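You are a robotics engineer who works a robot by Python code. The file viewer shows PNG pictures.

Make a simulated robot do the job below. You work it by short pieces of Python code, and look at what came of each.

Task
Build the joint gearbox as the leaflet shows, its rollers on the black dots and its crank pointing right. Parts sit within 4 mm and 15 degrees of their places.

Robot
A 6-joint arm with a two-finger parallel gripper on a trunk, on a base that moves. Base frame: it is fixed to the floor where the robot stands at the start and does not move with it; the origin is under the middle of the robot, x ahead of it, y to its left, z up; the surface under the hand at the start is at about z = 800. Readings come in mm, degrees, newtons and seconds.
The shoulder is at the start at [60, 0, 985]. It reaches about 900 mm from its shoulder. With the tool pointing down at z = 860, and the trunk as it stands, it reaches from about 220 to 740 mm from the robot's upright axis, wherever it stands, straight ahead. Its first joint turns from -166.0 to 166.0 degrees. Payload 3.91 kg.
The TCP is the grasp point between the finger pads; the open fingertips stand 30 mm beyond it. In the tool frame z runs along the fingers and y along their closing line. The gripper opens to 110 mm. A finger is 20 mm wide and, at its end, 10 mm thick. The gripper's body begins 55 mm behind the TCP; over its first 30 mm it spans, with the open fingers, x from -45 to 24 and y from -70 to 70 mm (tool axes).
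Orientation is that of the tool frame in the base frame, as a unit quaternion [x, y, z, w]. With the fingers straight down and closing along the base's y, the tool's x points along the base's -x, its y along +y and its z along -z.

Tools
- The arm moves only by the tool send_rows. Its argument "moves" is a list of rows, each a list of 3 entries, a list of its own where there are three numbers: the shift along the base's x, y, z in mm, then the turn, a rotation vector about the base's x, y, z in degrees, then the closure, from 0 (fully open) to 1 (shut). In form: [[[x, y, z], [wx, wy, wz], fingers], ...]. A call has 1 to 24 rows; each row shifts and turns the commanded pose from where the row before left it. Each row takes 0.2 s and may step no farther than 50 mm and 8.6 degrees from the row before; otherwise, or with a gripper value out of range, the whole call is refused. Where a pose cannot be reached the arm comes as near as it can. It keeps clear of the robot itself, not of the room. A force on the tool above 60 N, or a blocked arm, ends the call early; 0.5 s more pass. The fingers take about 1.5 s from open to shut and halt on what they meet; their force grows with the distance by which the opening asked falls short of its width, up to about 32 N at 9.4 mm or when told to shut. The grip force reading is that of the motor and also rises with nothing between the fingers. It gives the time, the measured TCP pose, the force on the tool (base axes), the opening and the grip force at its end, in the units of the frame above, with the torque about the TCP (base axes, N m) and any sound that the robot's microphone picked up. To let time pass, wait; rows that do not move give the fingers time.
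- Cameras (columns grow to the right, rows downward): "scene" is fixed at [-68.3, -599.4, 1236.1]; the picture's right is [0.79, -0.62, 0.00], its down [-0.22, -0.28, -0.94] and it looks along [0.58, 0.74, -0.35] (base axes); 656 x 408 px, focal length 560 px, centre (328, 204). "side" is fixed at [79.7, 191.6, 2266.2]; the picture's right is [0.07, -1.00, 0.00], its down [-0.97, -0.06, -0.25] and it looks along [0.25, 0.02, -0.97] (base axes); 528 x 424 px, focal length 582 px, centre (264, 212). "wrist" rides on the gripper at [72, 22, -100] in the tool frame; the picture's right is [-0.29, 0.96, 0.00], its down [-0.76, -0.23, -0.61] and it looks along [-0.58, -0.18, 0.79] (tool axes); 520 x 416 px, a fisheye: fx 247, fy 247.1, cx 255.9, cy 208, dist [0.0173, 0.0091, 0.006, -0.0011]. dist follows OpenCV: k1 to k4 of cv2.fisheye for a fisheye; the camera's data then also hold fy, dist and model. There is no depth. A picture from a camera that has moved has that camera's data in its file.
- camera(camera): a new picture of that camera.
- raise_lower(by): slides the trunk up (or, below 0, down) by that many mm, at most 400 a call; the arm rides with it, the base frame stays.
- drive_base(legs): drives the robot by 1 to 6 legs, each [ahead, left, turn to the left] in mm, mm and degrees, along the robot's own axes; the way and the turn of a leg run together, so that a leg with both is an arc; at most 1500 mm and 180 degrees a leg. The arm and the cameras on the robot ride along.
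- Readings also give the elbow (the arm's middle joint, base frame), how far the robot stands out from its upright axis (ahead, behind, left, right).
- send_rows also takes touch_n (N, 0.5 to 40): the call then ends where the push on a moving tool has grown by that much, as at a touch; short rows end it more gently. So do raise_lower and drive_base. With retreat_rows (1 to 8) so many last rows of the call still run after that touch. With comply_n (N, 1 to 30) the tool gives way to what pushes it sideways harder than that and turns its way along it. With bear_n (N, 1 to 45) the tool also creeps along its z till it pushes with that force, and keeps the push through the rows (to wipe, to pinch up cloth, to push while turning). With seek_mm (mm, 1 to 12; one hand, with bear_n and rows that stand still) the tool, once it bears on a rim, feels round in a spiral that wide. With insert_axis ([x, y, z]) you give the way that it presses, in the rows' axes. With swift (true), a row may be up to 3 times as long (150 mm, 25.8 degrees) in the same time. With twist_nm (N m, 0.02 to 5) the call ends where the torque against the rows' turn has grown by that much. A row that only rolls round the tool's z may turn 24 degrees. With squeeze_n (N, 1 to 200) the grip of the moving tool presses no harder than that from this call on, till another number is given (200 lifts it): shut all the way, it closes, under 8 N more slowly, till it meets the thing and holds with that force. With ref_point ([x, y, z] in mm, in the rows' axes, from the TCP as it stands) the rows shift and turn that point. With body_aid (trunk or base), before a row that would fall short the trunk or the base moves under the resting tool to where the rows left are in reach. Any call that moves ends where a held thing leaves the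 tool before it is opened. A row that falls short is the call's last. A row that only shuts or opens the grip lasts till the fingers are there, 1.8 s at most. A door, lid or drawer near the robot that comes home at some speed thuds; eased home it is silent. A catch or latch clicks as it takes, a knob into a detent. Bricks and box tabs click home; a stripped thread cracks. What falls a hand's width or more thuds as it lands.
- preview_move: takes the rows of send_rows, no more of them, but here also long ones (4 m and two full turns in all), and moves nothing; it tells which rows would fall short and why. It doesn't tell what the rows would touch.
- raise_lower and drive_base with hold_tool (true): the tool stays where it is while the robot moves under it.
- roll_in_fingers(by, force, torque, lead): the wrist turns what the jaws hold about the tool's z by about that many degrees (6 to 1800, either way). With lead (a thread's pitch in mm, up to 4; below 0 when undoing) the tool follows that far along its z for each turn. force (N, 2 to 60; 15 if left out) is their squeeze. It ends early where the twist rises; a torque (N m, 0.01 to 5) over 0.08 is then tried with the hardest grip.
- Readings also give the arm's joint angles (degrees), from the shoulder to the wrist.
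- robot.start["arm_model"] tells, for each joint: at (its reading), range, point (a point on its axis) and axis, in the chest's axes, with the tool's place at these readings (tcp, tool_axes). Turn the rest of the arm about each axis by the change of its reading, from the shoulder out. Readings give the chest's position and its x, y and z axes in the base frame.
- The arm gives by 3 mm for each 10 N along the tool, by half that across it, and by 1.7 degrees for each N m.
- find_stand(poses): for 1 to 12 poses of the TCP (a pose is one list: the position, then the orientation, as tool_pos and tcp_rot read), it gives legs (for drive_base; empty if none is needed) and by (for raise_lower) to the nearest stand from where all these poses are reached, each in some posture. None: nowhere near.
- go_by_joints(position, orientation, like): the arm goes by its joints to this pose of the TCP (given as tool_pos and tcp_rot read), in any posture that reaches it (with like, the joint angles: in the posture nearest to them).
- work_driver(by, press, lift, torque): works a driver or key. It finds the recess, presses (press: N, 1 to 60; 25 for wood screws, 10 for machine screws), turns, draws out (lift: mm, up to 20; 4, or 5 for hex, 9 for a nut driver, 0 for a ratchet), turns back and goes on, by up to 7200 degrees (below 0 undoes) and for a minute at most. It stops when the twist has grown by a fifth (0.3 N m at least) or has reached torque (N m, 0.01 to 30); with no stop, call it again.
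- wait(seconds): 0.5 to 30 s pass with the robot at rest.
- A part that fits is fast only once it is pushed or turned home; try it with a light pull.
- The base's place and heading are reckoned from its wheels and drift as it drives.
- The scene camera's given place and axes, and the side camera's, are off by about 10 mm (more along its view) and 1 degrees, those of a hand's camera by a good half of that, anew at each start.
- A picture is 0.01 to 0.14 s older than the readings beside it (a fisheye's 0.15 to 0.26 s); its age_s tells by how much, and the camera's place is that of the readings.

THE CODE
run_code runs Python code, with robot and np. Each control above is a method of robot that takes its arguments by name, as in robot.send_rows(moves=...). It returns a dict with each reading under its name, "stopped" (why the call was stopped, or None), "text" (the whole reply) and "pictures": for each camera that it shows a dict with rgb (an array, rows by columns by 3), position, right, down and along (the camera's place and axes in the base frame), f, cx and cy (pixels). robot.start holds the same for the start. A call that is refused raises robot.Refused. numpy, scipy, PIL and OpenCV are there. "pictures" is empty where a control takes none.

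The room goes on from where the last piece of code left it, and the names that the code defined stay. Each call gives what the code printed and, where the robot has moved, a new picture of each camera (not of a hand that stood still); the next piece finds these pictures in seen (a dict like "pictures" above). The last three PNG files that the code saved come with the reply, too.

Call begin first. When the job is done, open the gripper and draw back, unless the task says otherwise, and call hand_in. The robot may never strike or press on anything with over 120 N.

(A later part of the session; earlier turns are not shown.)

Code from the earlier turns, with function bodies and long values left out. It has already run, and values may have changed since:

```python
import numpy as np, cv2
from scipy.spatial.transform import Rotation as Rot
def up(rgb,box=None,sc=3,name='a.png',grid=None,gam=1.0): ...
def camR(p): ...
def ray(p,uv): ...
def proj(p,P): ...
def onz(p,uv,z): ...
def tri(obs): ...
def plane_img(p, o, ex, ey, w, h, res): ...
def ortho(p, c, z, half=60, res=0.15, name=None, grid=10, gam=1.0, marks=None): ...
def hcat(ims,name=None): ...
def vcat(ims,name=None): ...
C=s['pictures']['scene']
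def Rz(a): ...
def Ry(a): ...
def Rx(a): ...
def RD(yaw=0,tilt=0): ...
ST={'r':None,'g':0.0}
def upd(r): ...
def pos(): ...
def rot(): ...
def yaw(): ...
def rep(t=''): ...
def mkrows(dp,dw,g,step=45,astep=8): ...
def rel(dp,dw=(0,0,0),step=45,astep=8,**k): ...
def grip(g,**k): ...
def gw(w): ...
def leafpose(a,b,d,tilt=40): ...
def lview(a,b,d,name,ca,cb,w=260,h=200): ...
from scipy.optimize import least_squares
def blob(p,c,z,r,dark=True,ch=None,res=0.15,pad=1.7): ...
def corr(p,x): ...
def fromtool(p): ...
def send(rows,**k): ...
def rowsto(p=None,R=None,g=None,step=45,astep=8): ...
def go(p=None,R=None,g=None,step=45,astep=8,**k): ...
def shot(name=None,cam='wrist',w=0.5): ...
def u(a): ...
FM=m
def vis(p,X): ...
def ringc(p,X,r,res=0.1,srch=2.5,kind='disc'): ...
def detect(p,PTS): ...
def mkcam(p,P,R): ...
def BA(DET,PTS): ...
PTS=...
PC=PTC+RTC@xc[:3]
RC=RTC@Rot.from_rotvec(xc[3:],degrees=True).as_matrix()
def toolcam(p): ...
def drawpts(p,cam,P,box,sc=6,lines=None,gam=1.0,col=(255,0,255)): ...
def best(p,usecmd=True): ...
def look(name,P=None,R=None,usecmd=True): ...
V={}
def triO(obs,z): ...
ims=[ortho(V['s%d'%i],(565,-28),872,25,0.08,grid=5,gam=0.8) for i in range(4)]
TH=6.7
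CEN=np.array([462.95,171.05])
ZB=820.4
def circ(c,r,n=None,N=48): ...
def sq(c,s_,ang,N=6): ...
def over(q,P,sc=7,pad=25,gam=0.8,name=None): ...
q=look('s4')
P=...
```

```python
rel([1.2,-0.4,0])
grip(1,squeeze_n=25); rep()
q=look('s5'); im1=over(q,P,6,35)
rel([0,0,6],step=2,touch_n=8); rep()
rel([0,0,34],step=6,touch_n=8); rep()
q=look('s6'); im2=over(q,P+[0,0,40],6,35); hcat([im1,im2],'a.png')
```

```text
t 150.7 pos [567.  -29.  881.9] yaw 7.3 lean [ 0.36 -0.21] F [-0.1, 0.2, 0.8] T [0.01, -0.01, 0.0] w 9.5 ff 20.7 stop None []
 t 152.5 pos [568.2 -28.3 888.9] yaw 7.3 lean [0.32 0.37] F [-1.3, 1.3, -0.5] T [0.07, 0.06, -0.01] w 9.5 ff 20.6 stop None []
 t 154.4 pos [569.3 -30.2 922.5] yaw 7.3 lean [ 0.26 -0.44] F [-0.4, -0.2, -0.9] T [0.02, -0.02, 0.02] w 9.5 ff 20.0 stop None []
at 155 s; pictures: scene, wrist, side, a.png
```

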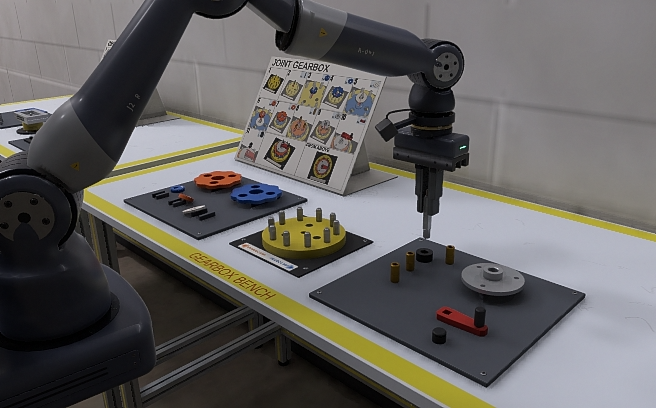

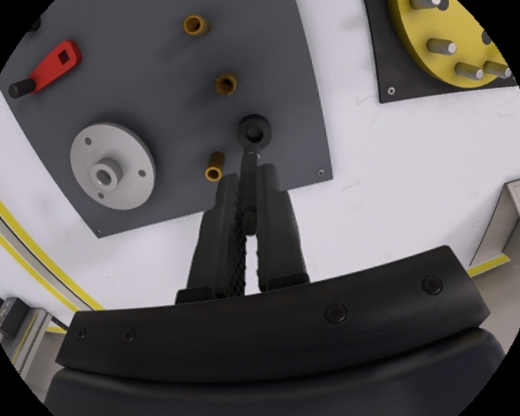

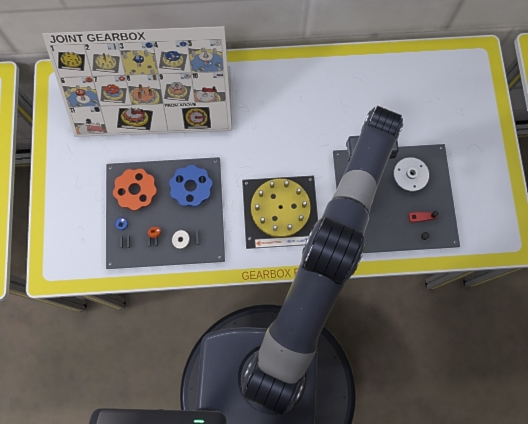

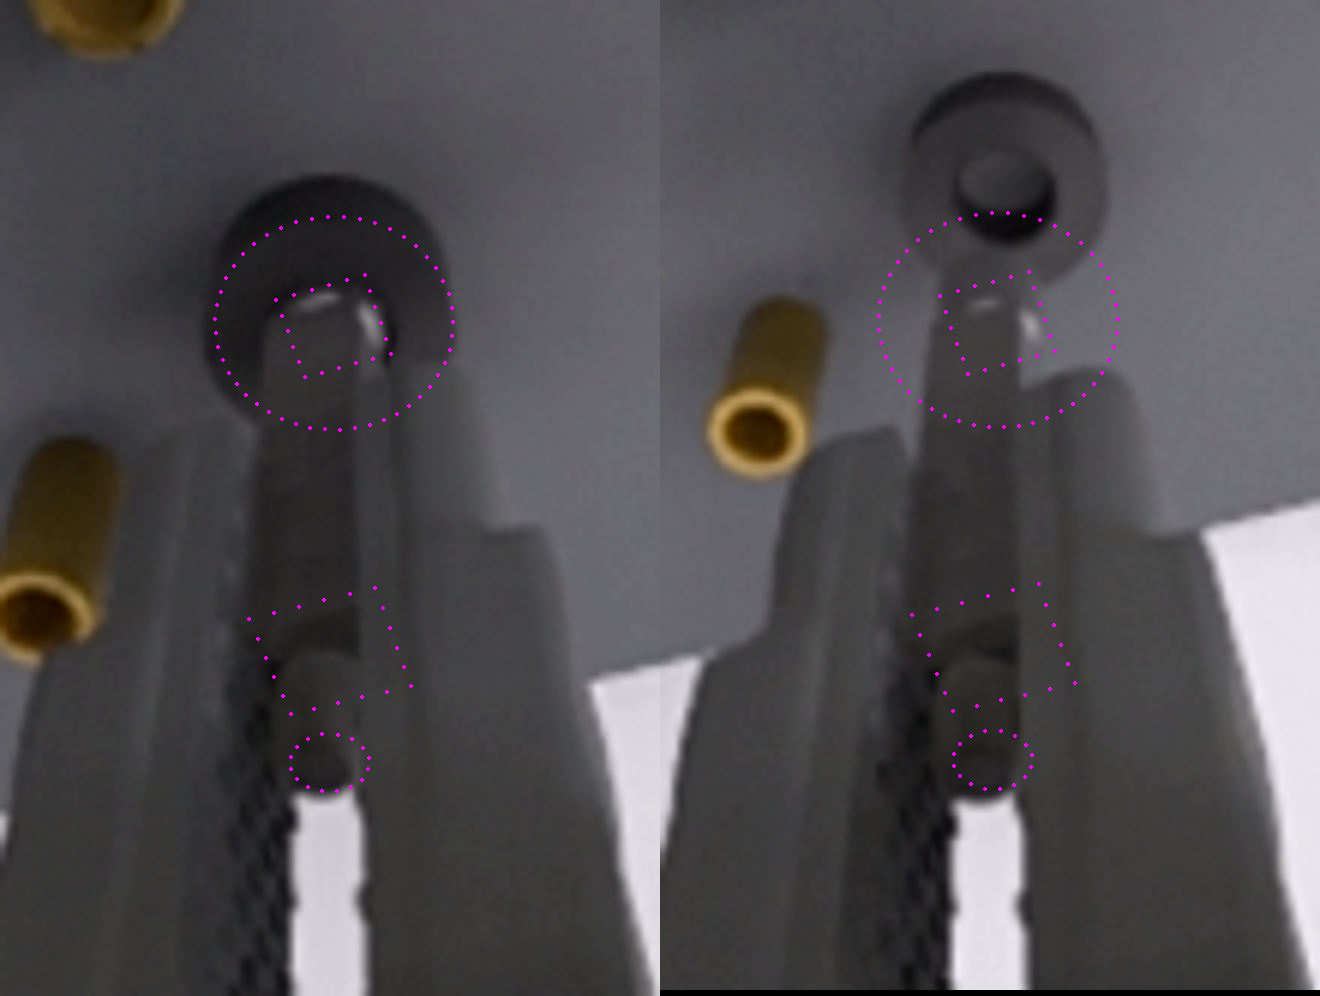

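```python
MODEL=np.array([[*(CEN+33.7*u(TH+a)),ZB] for a in (240,0,120)]+[[*CEN,ZB-0.3]]+[[*(CEN+59.25*u(TH+36*k)),844.7] for k in range(10)]+list(PTS[14:]))
def fmask(p,extra=()):
    m=np.zeros((416,520),np.uint8); tc=toolcam(p); w=p['w']/2
    for s_ in(-1,1):
        for (z0,z1,t) in((30,10,10),(10,-55,18)):
            P=[[x,s_*(w+y),z] for x in(-10.5,10.5) for y in(0,t) for z in np.linspace(z0,z1,5)]
            cv2.fillConvexPoly(m,cv2.convexHull(proj(tc,P).astype(np.int32)),1)
    cv2.fillPoly(m,[np.array([(0,320),(75,298),(200,298),(445,235),(520,235),(520,416),(0,416)])],1)
    for P in extra: cv2.fillConvexPoly(m,cv2.convexHull(proj(tc,P).astype(np.int32)),1)
    return m
def locb(q,extra=(),use=None,verbose=True):
    global FM
    FM=fmask(q,extra); q0=q; cur=q
    for it in range(3):
        D=[d for d in detect(cur,MODEL) if use is None or d[0] in use]
        js=[d[0] for d in D]; uv=np.array([d[1] for d in D]); sg=np.array([0.12 if j<4 else 0.3 for j in js])[:,None]
        def mk(x):
            P=q0['P']+x[:3]; R=Rot.from_rotvec(x[3:],degrees=True).as_matrix()@q0['R']
            o=mkcam(q0,P+R@PC,R@RC); o['P']=P; o['R']=R; return o
        o=least_squares(lambda x:np.r_[((proj(mk(x),MODEL[js])-uv)/sg).ravel(),x[:3]/1.0,x[3:]/0.05],np.zeros(6),loss='cauchy')
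        cur=mk(o.x)
    e=np.linalg.norm(proj(cur,MODEL[js])-uv,axis=1)
    if verbose: print('locb dP',o.x[:3],'P',cur['P'],'P-cmd',cur['P']-q['cp'],'lean',np.degrees(cur['R'][:2,2]),dict(zip(js,np.round(e,1).tolist())))
    return cur
def cylT(c,r,z0,z1): return np.vstack([circ([c[0],c[1],z0],r),circ([c[0],c[1],z1],r)])
go([567,-28,945]); go([*CEN,945],RD(TH)); go([*CEN,902],step=15,touch_n=4)
EX=[cylT((0,0),7.5,-10,78)]
q=locb(look('s7'),EX)
T=lambda q,P: q['P']+np.array(P)@q['R'].T
print('shaft end',T(q,[0,0,76]))
P=np.vstack([T(q,circ([0,0,62],5.5,N=24)),T(q,circ([0,0,75],5.5,N=24)),circ([*CEN,ZB],6)])
over(q,P,12,25,name='a.png')
```

```text
locb dP [-0.22 -0.77  0.86] P [463.78 169.1  902.51] P-cmd [ 0.83 -1.95  0.51] lean [ 0.08 -0.18] {0: 0.3, 1: 0.0, 4: 0.5, 8: 0.3, 9: 0.2, 10: 0.2, 11: 0.6, 12: 0.8, 13: 0.1, 15: 0.1, 16: 0.3, 17: 0.3}
shaft end [463.89 168.87 826.52]
at 160 s; pictures: scene, wrist, side, a.png
```

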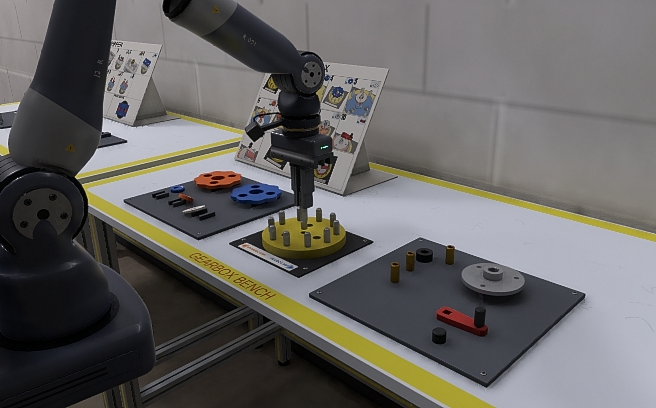

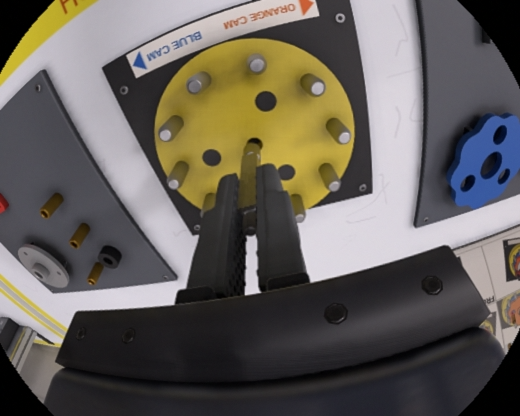

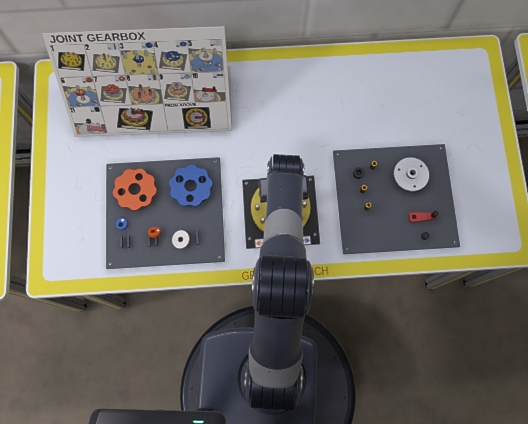

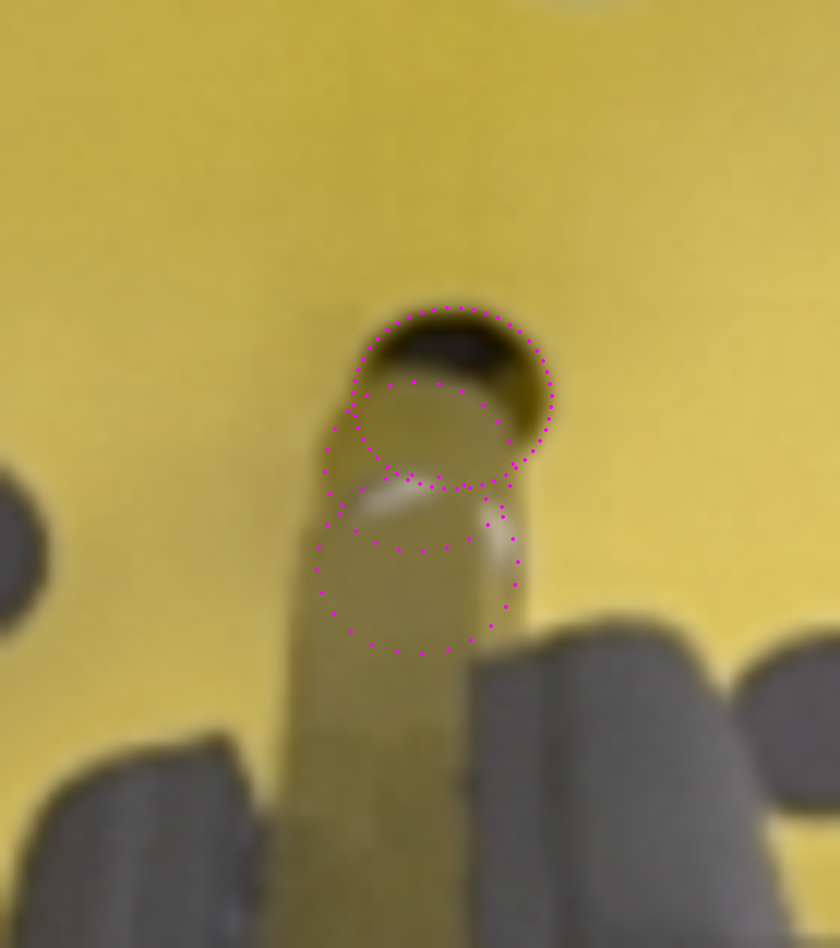

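```python
def servo(ptT,target,extra=(),use=None,tol=0.3,n=5,name='sv',gain=1.0):
    for i in range(n):
        q=locb(look(name),extra,use,verbose=False)
        e=np.array(target[:2])-T(q,ptT)[:2]; print(' servo err',e,'z',round(T(q,ptT)[2],2),'lean',np.degrees(q['R'][:2,2]),'P-cmd',q['P']-q['cp'])
        if np.linalg.norm(e)<tol or i==n-1: break
        rel([gain*e[0],gain*e[1],0])
    return q
rel([0,0,-3])
q=servo([0,0,76],CEN,EX)
P=np.vstack([T(q,circ([0,0,62],5.7,N=24)),T(q,circ([0,0,75],5.7,N=24)),circ([*CEN,ZB],6)])
over(q,P,12,25,name='a.png')
```

```text
servo err [-0.65  1.59] z 823.71 lean [0.18 0.18] P-cmd [ 0.41 -1.83  0.71]
 servo err [0.13 0.58] z 823.66 lean [0.1  0.14] P-cmd [ 0.38 -2.35  0.66]
 servo err [-0.16 -0.1 ] z 823.88 lean [ 0.22 -0.21] P-cmd [ 0.38 -1.79  0.89]
at 164 s; pictures: scene, wrist, side, a.png
```

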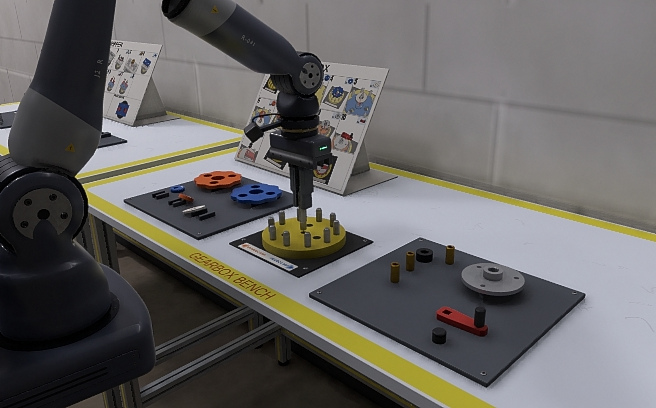

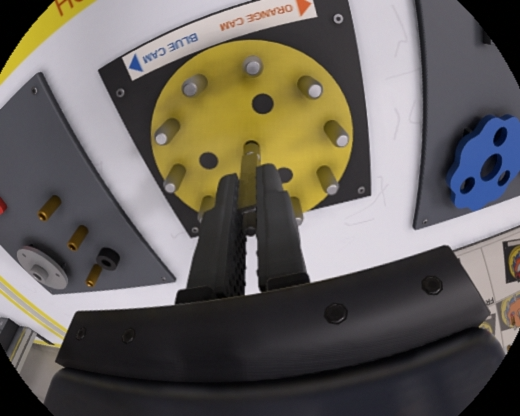

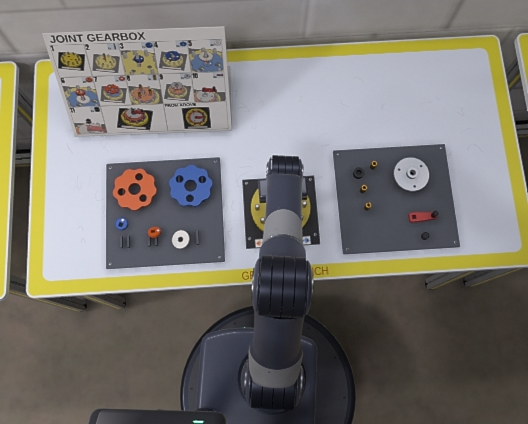

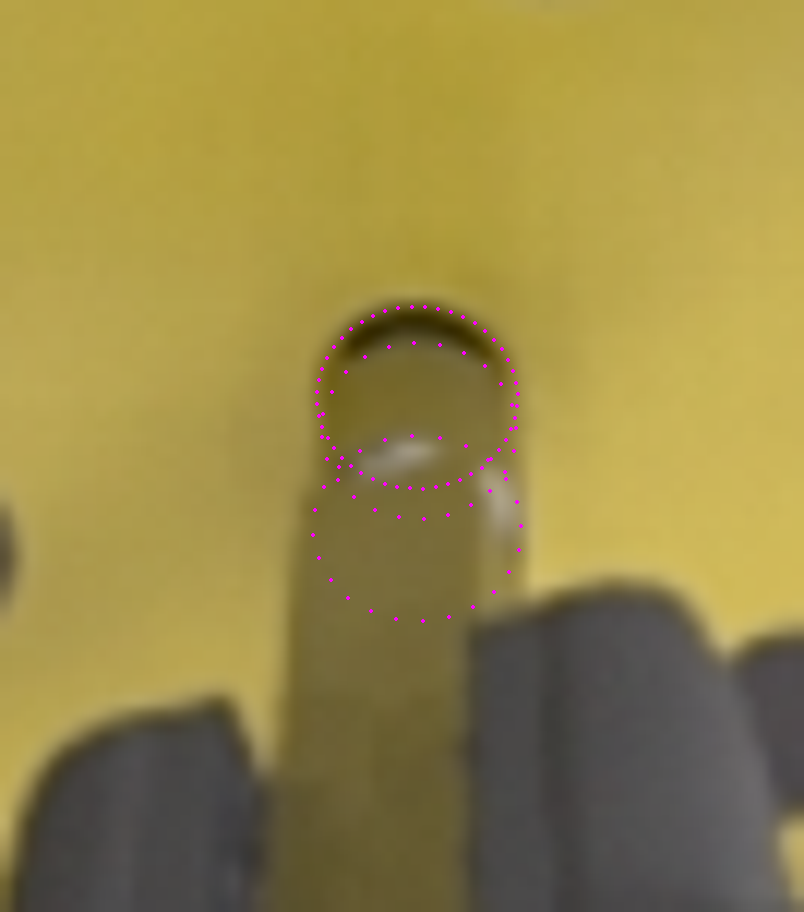

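```python
c0=ST['cp'].copy()
rel([0,0,-22],step=1,touch_n=5); rep(); print(ST['r']['text'])
q=locb(look('s8',usecmd=False),EX); print('end',T(q,[0,0,76]),'cmd0',c0)
P=np.vstack([T(q,circ([0,0,62],5.7,N=24)),circ([*CEN,ZB],6)])
over(q,P,12,25,name='a.png')
```

```text
t 166.4 pos [463.5 170.1 894.2] yaw 7.2 lean [ 0.24 -0.1 ] F [-0.2, -0.5, -0.2] T [-0.01, -0.01, 0.04] w 9.5 ff 21.0 stop stopped in row 9: the force on the tool changed by as much as was asked; the commanded pose now lies on the row's line, as far along as the tool got []
clock: 166.4
tool_pos: [463.5, 170.1, 894.2]
tcp_rot: [-0.063, 0.998, -0.001, 0.002]
contact_force: [-0.2, -0.5, -0.2]
torque: [-0.01, -0.01, 0.04]
grip_width: 9.5
finger_force: 21.0
joint angles: [-0.1, 30.9, 0.0, 93.3, -0.1, 55.6, -7.3]
elbow: [199.2, 171.3, 1312.6]
joints allow a turn about the tool's z of: [180.0, -160.0]
trunk travel left (down, up): [-425.0, 165.0]
robot x, y, heading: [-20.9, 174.1, -0.4]
stands out: [530.0, 296.0, 296.0, 296.0]
chest position: [-19.6, 172.5, 984.8]
chest axes: [[1.0, -0.0046, -0.0007], [0.0046, 1.0, -0.0005], [0.0007, 0.0005, 1.0]]
stopped in row 9: the force on the tool changed by as much as was asked; the commanded pose now lies on the row's line, as far along as the tool got
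locb dP [ 0.03 -0.    0.27] P [462.48 171.03 894.11] P-cmd [-1.02  0.93 -0.09] lean [0.09 0.12] {0: 0.5, 1: 0.0, 4: 0.5, 8: 0.3, 9: 0.1, 10: 0.1, 11: 0.2, 12: 0.2, 13: 0.1, 15: 0.3, 16: 0.4, 17: 0.2}
end [462.59 171.2  818.11] cmd0 [462.43 173.22 899.  ]
at 167 s; pictures: scene, wrist, side, a.png
```

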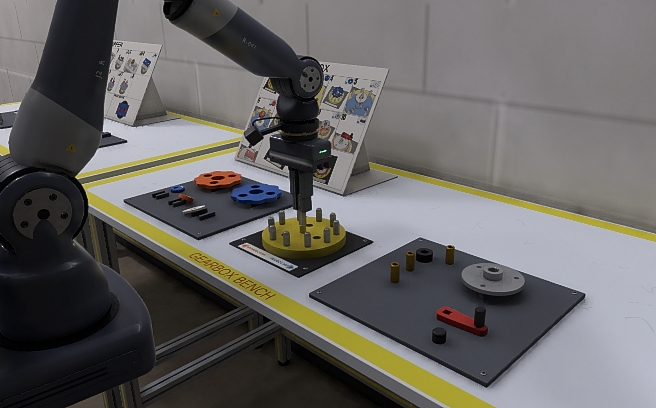

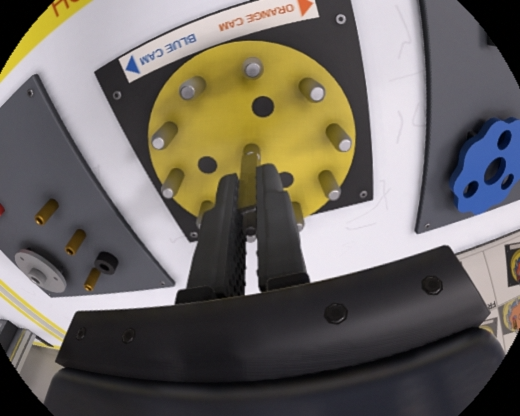

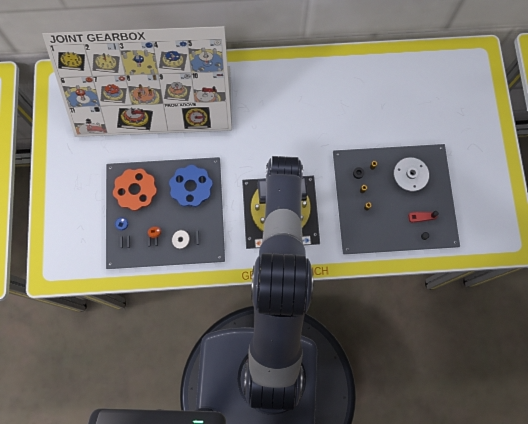

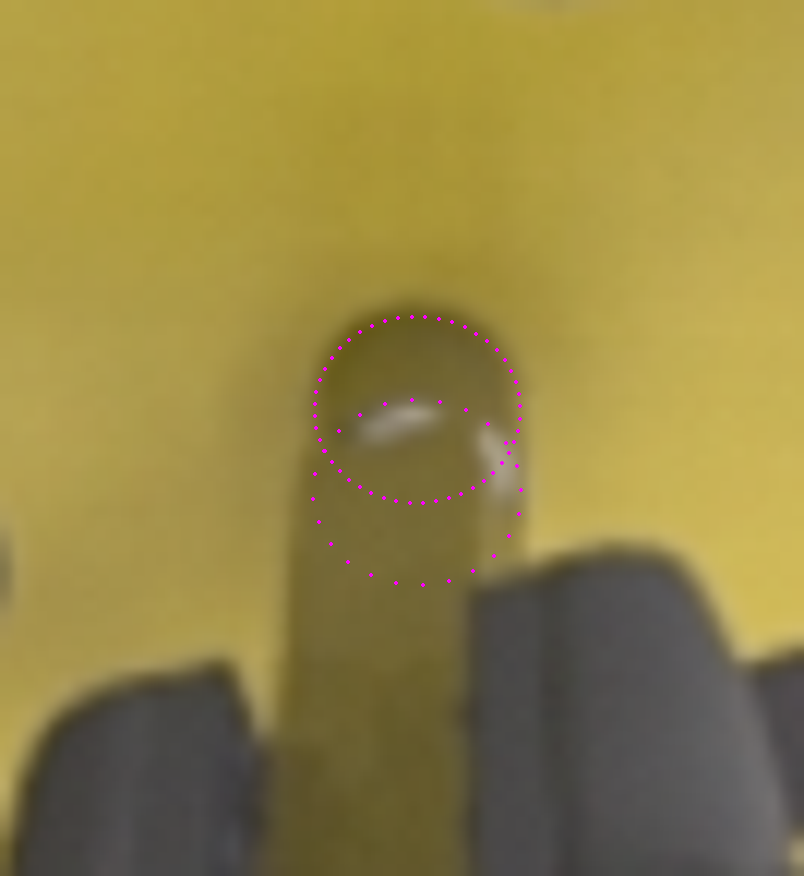

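```python
def force(t=0.6):
    r=upd(robot.wait(seconds=t)); return np.array(r['contact_force']),np.array(r['torque'])
for i in range(2):
    rel([0,0,-1.2],step=0.6); print(pos(),force())
```

```text
[463.1 172.2 893.4] (array([ 1.1, -2. ,  0.9]), array([-0.06, -0.16,  0.  ]))
[464.2 172.  891.1] (array([ 1.4, -1.3,  1.3]), array([-0.14, -0.04,  0.01]))
at 170 s; pictures: scene, wrist, side
```

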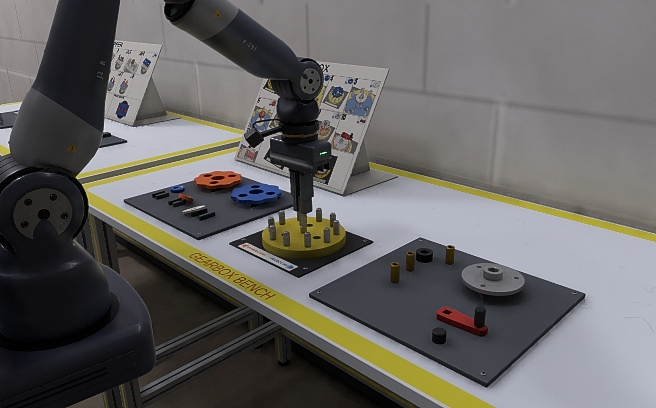

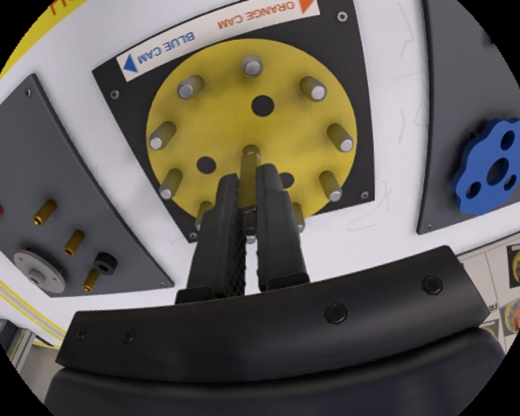

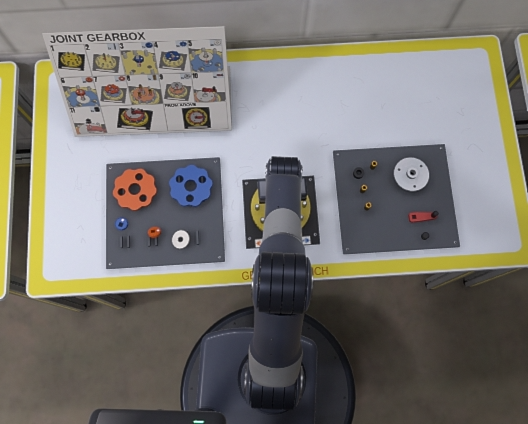

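```python
lib4=r'''
def send(rows,**k):
    for i in range(0,len(rows),24):
        rr=rows[i:i+24]
        r=upd(robot.send_rows(moves=rr,**k))
        if any(x in k for x in('bear_n','comply_n')):
            ST['cp']=pos(); ST['cR']=rot()
            if r['stopped']: break
        elif r['stopped']:
            d=np.sum([a[0] for a in rr],0); w=np.sum([a[1] for a in rr],0)
            if 'on the row' in r['stopped'] and np.linalg.norm(d)>0 and np.linalg.norm(w)<0.01:
                d=d/np.linalg.norm(d); ST['cp']=ST['cp']+d*((pos()-ST['cp'])@d)
            else: ST['cp']=pos(); ST['cR']=rot()
            break
        else:
            for a in rr:
                ST['cp']=ST['cp']+np.array(a[0]); ST['cR']=Rot.from_rotvec(a[1],degrees=True).as_matrix()@ST['cR']
    return r
def force(t=0.6):
    r=upd(robot.wait(seconds=t)); return np.array(r['contact_force']),np.array(r['torque'])
def press(dz,step=1.0,fz=8,k=0.15,verbose=True,fl=15):
    n=int(round(dz/step)); lat=np.zeros(2)
    for i in range(n):
        r=send([[[lat[0],lat[1],-step],[0,0,0],ST['g']]]+[[[0,0,0],[0,0,0],ST['g']]]*3)
        F=np.array(r['contact_force']); Tq=np.array(r['torque'])
        if verbose: print('  cz %.1f'%ST['cp'][2],'pos',pos(),'F',F,'T',Tq,'w',r['grip_width'])
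        if r['stopped'] or F[2]>fz or np.linalg.norm(F[:2])>fl: return False
        f=F[:2]; lat=np.where(abs(f)>0.8,np.clip(k*f,-0.6,0.6),0)
    return True
'''
open('lib4.py','w').write(lib4); exec(lib4)
ST['cp']=np.array([c0[0],c0[1],ST['cp'][2]])
press(16,1.0,fz=8)
q=locb(look('s9',usecmd=False),EX); print('end',T(q,[0,0,76]))
P=np.vstack([T(q,circ([0,0,62],5.7,N=24)),circ([*CEN,ZB],6)])
over(q,P,12,25,name='a.png')
```

```text
cz 890.8 pos [463.  171.1 890.8] F [ 1.6 -0.8  0. ] T [-0.14 -0.09 -0.02] w 9.5
  cz 889.8 pos [463.8 171.  890.3] F [ 0.3 -1.2 -1.6] T [-0.07  0.02  0.01] w 9.5
  cz 888.8 pos [463.4 170.9 889.8] F [ 1.  -0.6 -0.5] T [-0.06 -0.11  0.01] w 9.5
  cz 887.8 pos [463.6 171.4 887.9] F [ 1.3 -0.3 -0.2] T [-0.07 -0.1  -0.03] w 9.5
  cz 886.8 pos [463.8 171.8 887.6] F [-0.1 -2.9  1.2] T [-0.15 -0.04 -0.01] w 9.5
  cz 885.8 pos [463.6 171.5 887.6] F [-0.6 -1.4 -0.4] T [-0.13  0.09 -0.03] w 9.5
  cz 884.8 pos [463.4 172.7 885.6] F [-0.3 -0.2 -1.1] T [-0.02  0.06  0.02] w 9.5
  cz 883.8 pos [463.3 171.  883.2] F [-0.3  0.6 -1.3] T [ 0.05  0.   -0.03] w 9.5
  cz 882.8 pos [463.2 171.5 884.1] F [1.6 0.1 0.2] T [ 0.01 -0.02  0.03] w 9.5
  cz 881.8 pos [463.8 171.8 882. ] F [-0.2  1.  -0.5] T [0.07 0.03 0.01] w 9.5
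  cz 880.8 pos [463.7 171.6 881.7] F [-0.2  1.7 -0.2] T [0.08 0.   0.01] w 9.5
  cz 879.8 pos [463.1 172.8 878.2] F [-1.2  0.1 -1.2] T [ 0.    0.07 -0.01] w 9.5
  cz 878.8 pos [463.8 171.7 878.2] F [ 2.1 -0.7 -0.5] T [-0.03 -0.08  0.  ] w 9.5
  cz 877.8 pos [464.3 171.3 878.1] F [-0.6 -0.3  1.4] T [0.   0.03 0.03] w 9.5
  cz 876.8 pos [464.4 171.7 879.9] F [-0.9 -0.8  3.5] T [-0.06  0.14 -0.02] w 9.5
  cz 875.8 pos [464.4 171.6 879.9] F [-1.4 -1.6  3.5] T [-0.1   0.17  0.03] w 9.5
locb dP [ 0.17 -0.53 -0.95] P [464.21 170.87 878.35] P-cmd [ 0.95 -1.93  2.55] lean [-0.03  0.06] {0: 0.5, 1: 0.1, 4: 0.5, 8: 0.4, 9: 0.3, 10: 0.1, 11: 0.5, 12: 0.3, 13: 0.1, 15: 0.1, 16: 0.7, 17: 0.2}
end [464.17 170.95 802.34]
at 187 s; pictures: scene, wrist, side, a.png
```

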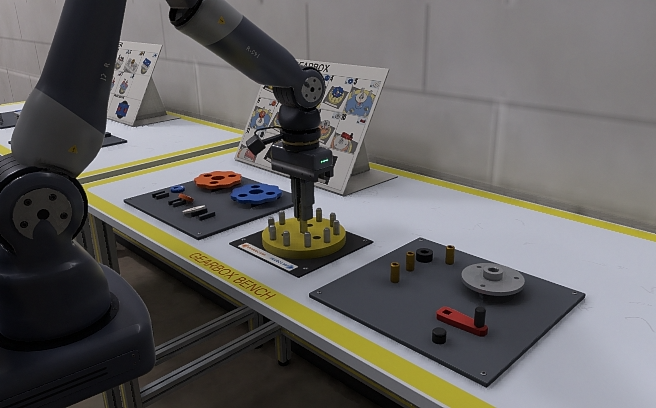

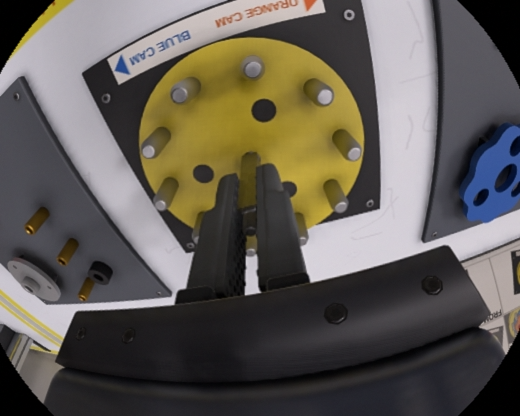

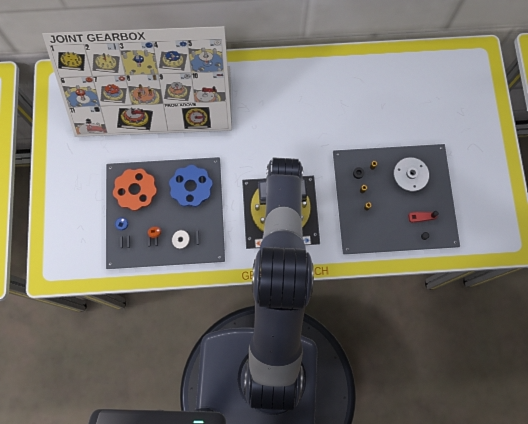

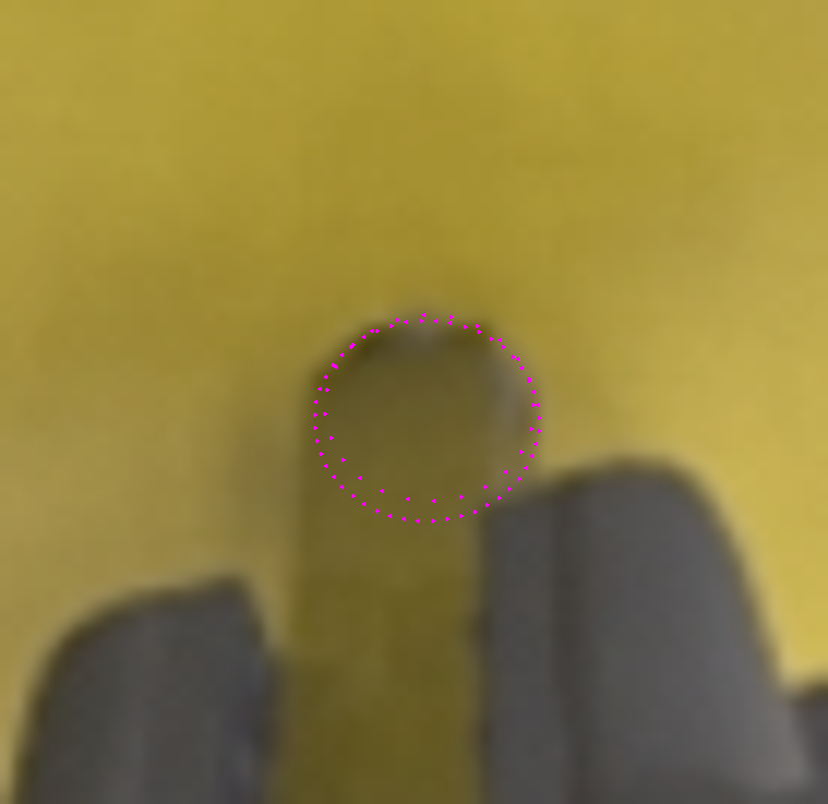

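```python
press(3,1.0,fz=10)
rel([0,0,ST['cp'][2]*0+ (879-ST['cp'][2])]); print(force())
grip(gw(30)); rep()
rel([0,0,55],step=15); 
q=locb(look('s10'))
P=np.vstack([sq([*CEN,ZB],10,TH),sq([*CEN,875],10,TH),circ([*CEN,886],3.5,N=16)])
over(q,P,12,25,name='a.png')
```

```text
cz 874.8 pos [464.4 171.6 879.9] F [-2.1 -0.2  6.8] T [-0.07  0.15  0.01] w 9.5
  cz 873.8 pos [464.5 171.9 879.9] F [-1.9 -1.2  8.6] T [-0.07  0.13  0.  ] w 9.5
  cz 872.8 pos [464.2 171.8 879.9] F [-0.5 -1.8 10.9] T [-0.02  0.04  0.04] w 9.5
(array([ 0.8, -1.5, -1.4]), array([-0.05, -0.09, -0.01]))
 t 191.6 pos [463.9 171.9 879.9] yaw 7.2 lean [ 0.24 -0.21] F [0.1, 0.1, 0.6] T [0.01, -0.05, -0.02] w 30.7 ff 0.0 stop None []
locb dP [-0.1  -0.24  0.16] P [462.18 171.78 934.59] P-cmd [-0.48 -0.83  0.59] lean [ 0.26 -0.08] {0: 0.2, 1: 0.0, 4: 0.4, 6: 0.7, 8: 0.3, 9: 0.1, 10: 0.3, 11: 0.5, 12: 0.5, 13: 0.2, 15: 0.1, 16: 0.2, 17: 0.1}
at 194 s; pictures: scene, wrist, side, a.png
```

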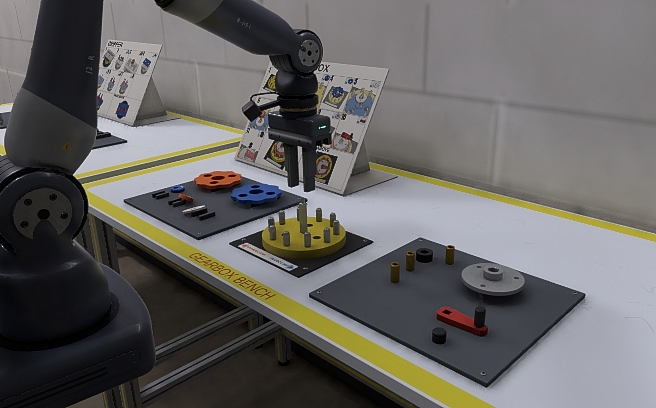

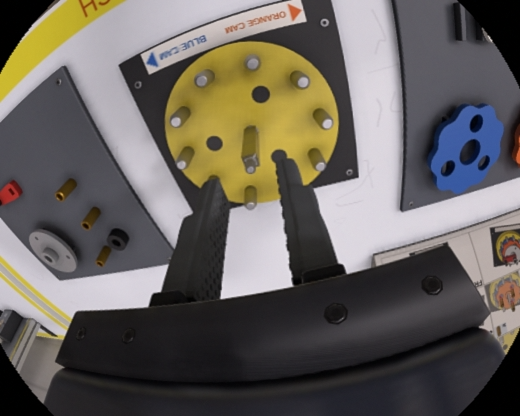

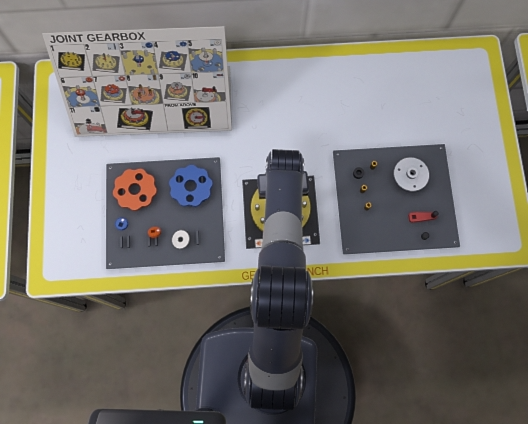

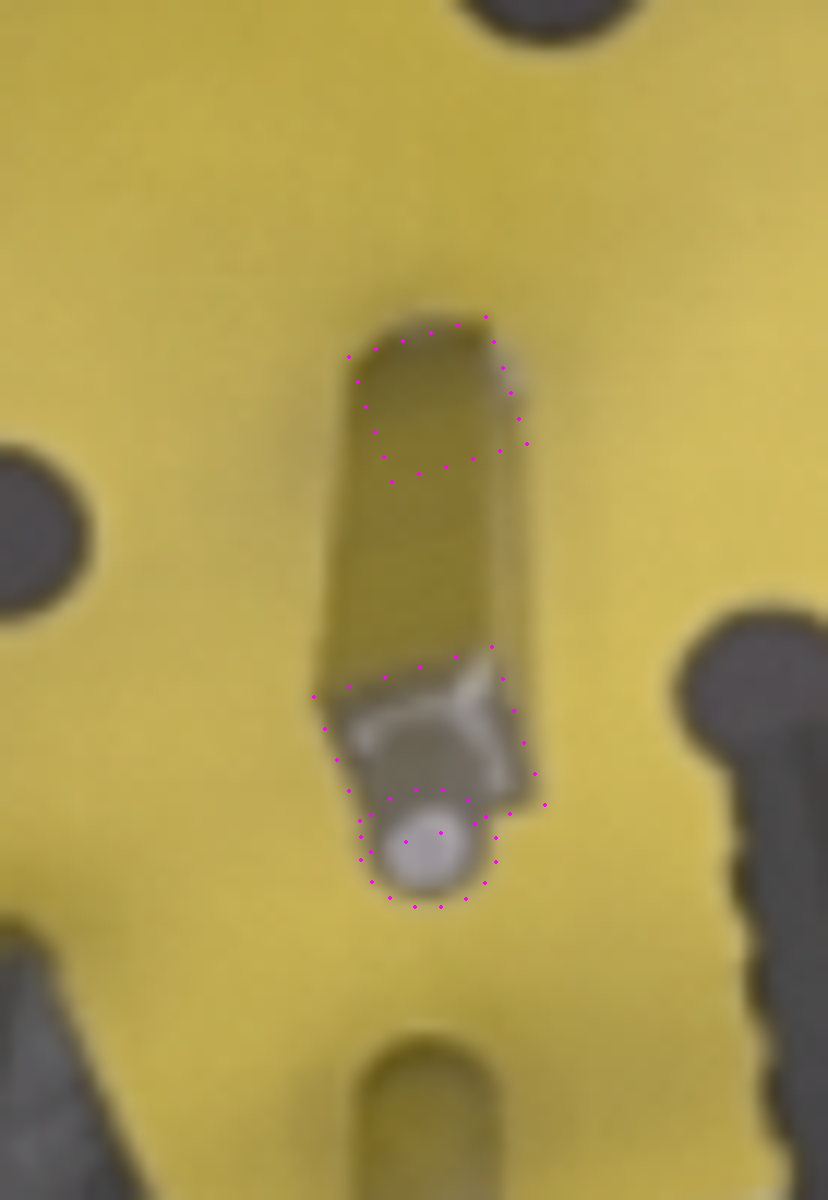

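```python
hcat([ortho(V[n],(398,574),814,22,0.08,grid=5) for n in ('t1','t2','t5')],'a.png')
hcat([ortho(V[n],(500,405),822,65,0.2,grid=10) for n in ('d1','d2')],'b.png')
hcat([ortho(V[n],(485,548),822,65,0.2,grid=10) for n in ('d0','t1')],'c.png')
```

```text
at 194 s; pictures: a.png, b.png, c.png
```

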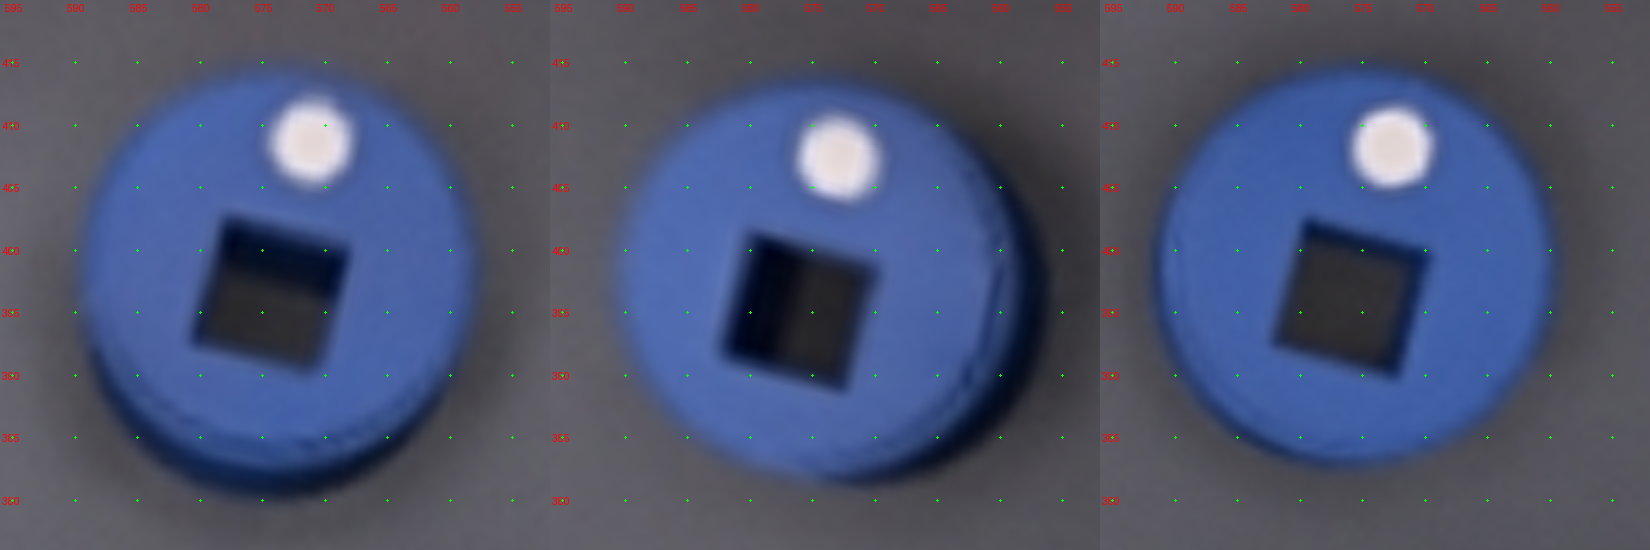

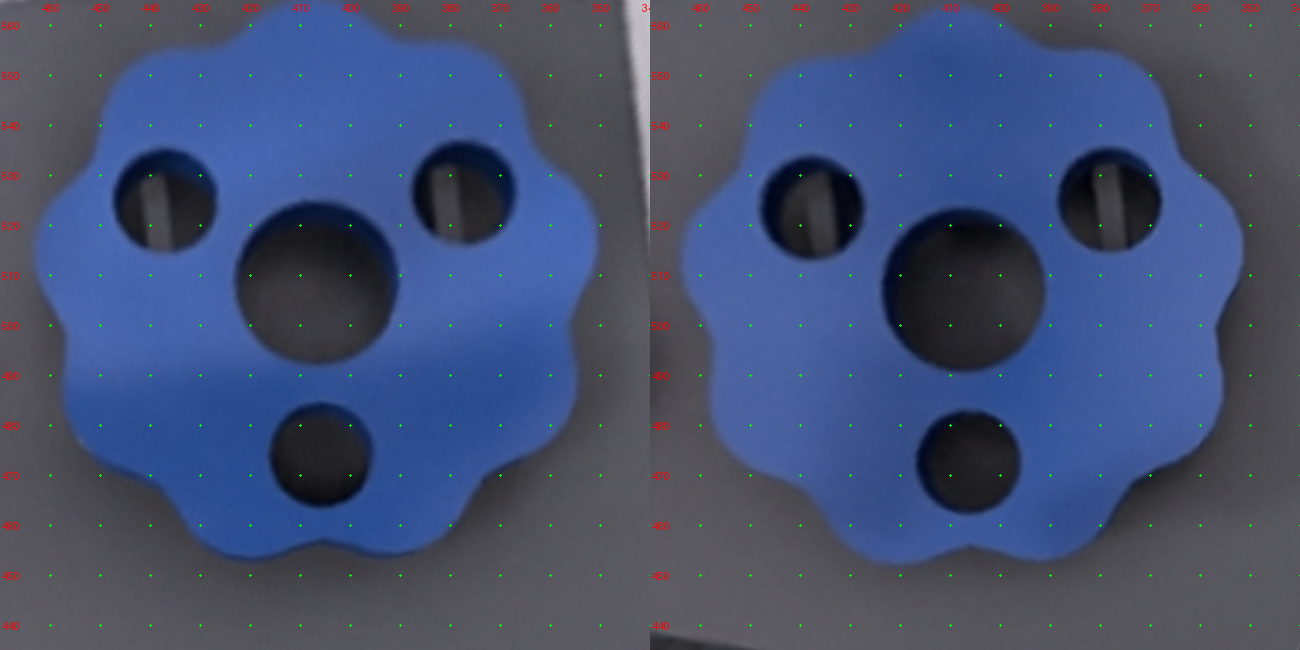

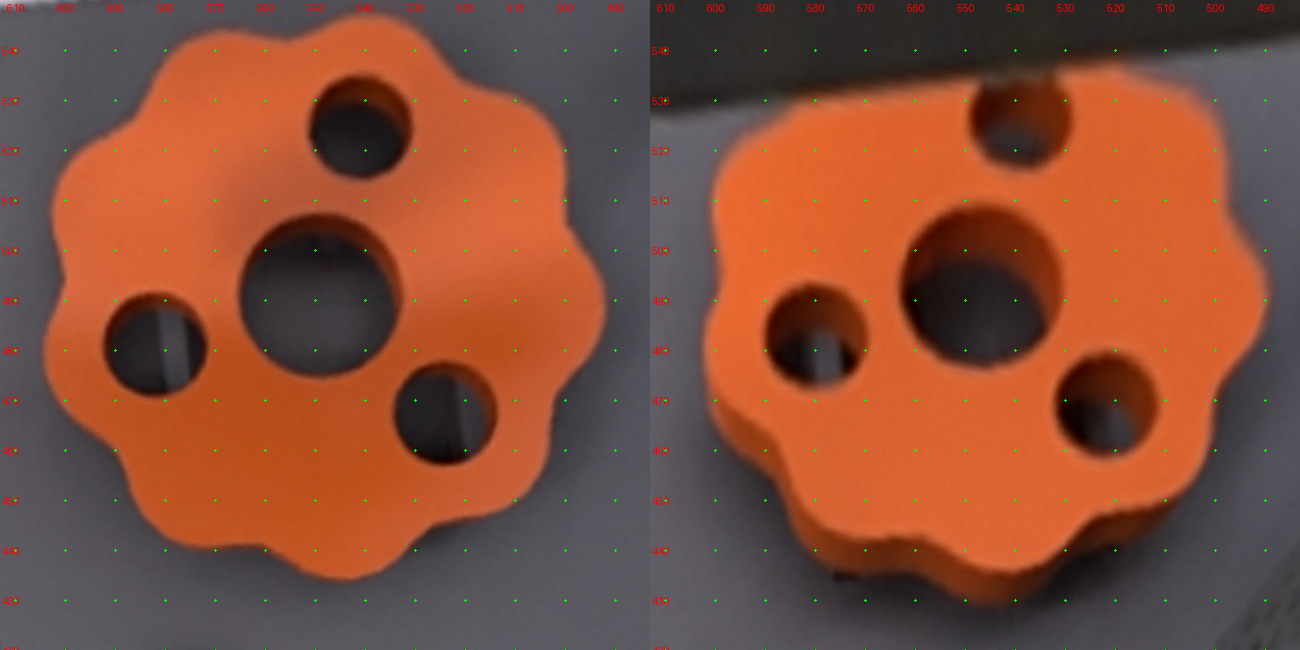

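```python
lib5=r'''
from scipy.ndimage import map_coordinates, gaussian_filter1d
FEAT={'blue':lambda a:a[...,2]-a[...,0],'orange':lambda a:a[...,0]-a[...,2],'red':lambda a:a[...,0]-a[...,1],'lum':lambda a:a.mean(-1),'B':lambda a:a[...,2],'R':lambda a:a[...,0]}
def edgefit(views,model,x0,feat,rng=(2.5,1.5,1.0),prior=None,mask=True,mincon=8,verbose=True):
    # model(x)-> P (n,3), N (n,3) pointing from high feature (material) to low
    if not isinstance(views,list): views=[views]
    x=np.array(x0,float)
    Fs=[(FEAT[feat] if isinstance(feat,str) else feat)(v['rgb'].astype(float)) for v in views]
    Ms=[(fmask(v) if mask is True else (np.zeros((416,520),np.uint8) if mask is False else mask)) for v in views]
    for r_ in rng:
        P,N=model(x); obs=[]
        t=np.linspace(-r_-0.6,r_+0.6,61)
        for v,F,M in zip(views,Fs,Ms):
            uv=proj(v,(P[:,None,:]+t[None,:,None]*N[:,None,:]).reshape(-1,3)).reshape(len(P),len(t),2)
            prof=map_coordinates(F,[uv[...,1],uv[...,0]],order=3,mode='nearest')
            ok=(map_coordinates(M,[uv[...,1],uv[...,0]],order=0,cval=1).max(1)==0)
            g=-gaussian_filter1d(prof,0.25/(t[1]-t[0]),axis=1,order=1,mode='nearest')/(t[1]-t[0])
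            k=g.argmax(1); ok&=(k>2)&(k<len(t)-3)&(g.max(1)>mincon)
            idx=np.nonzero(ok)[0]
            ts=[]
            for i in idx:
                w=np.clip(g[i]-0.6*g[i,k[i]],0,None); w[abs(t-t[k[i]])>0.8]=0; ts.append((w*t).sum()/w.sum())
            if len(idx)==0: continue
            E=proj(v,P[idx]+np.array(ts)[:,None]*N[idx])
            a=proj(v,P[idx]); Tn=np.cross(N[idx],model.up(x) if hasattr(model,'up') else np.array([0,0,1.])); tt=proj(v,P[idx]+0.3*Tn)-a
            nn=np.stack([tt[:,1],-tt[:,0]],1); nn/=np.linalg.norm(nn,axis=1)[:,None]
            obs.append((v,idx,E,nn))
        def res(y):
            P,_=model(y); r=[((proj(v,P[idx])-E)*nn).sum(1)/0.25 for v,idx,E,nn in obs]
            if prior is not None: r.append((y-np.array(x0))/np.array(prior))
            return np.concatenate(r)
        o=least_squares(res,x,loss='cauchy',x_scale=1.0); x=o.x
    n=sum(len(a[1]) for a in obs)
    if verbose: print('  fit',x,'n',n,'of',len(P)*len(views),'med px %.2f'%(np.median(abs(o.fun[:n]))*0.25))
    return x
def u3(a): return np.r_[u(a),0]
def m_circ(c,r,N=36,sgn=1):
    t=np.linspace(0,2*np.pi,N,endpoint=False); n=np.stack([np.cos(t),np.sin(t),0*t],1)
    return np.array(c)+r*n,sgn*n
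def m_sq(c,s_,ang,N=7,sgn=-1):
    P=[];Nn=[]
    for k in range(4):
        a=u3(ang+90*k); b=u3(ang+90*k+90)
        for t in np.linspace(-.72,.72,N): P.append(np.array(c)+s_/2*(a+t*b)); Nn.append(sgn*a)
    return np.array(P),np.array(Nn)
def cat(*m): return np.vstack([a[0] for a in m]),np.vstack([a[1] for a in m])
'''
open('lib5.py','w').write(lib5); exec(lib5)
# x: hole x,y,z, angle, side, dot distance, dot r
def mcam(x): return cat(m_sq(x[:3],x[4],x[3]),m_circ(x[:3]+x[5]*u3(x[3]),x[6],16,-1))
xs=edgefit([V[n] for n in('t1','t2','t3','t5')],mcam,[396.2,574.8,814,76,10.5,12.4,3.2],'blue')
for n in('t1','t2','t5'): edgefit(V[n],mcam,xs,'blue',prior=[9,9,.01,9,9,9,9])
grip(gw(46))
go([463,171,950]); go([420,480,930],RD(-14),step=45)
cc=xs[:2]+3*u(xs[3]); print(cc)
q=look('bc0',[*cc,865],RD(xs[3]-90))
x1=edgefit(q,mcam,xs,'blue',prior=[9,9,.01,9,9,9,9])
over(q,np.vstack([mcam(x1)[0],circ(x1[:3]+3*u3(x1[3])-[0,0,2],15.7)]),10,20,name='a.png'); print(q['P'])
```

```text
fit [395.87 576.01 813.97  74.78   9.88  12.07   3.01] n 176 of 176 med px 0.33
  fit [396.36 574.29 813.97  75.32  10.16  12.59   3.02] n 44 of 44 med px 0.09
  fit [395.14 576.19 813.97  74.87  10.    12.62   3.02] n 44 of 44 med px 0.08
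  fit [395.97 576.12 813.97  74.07   9.81  12.72   3.09] n 44 of 44 med px 0.05
[398.76 575.23]
  fit [395.97 576.58 813.97  74.11  10.12  12.66   3.05] n 44 of 44 med px 0.08
[399.49 573.18 863.54]
at 199 s; pictures: scene, wrist, side, a.png
```

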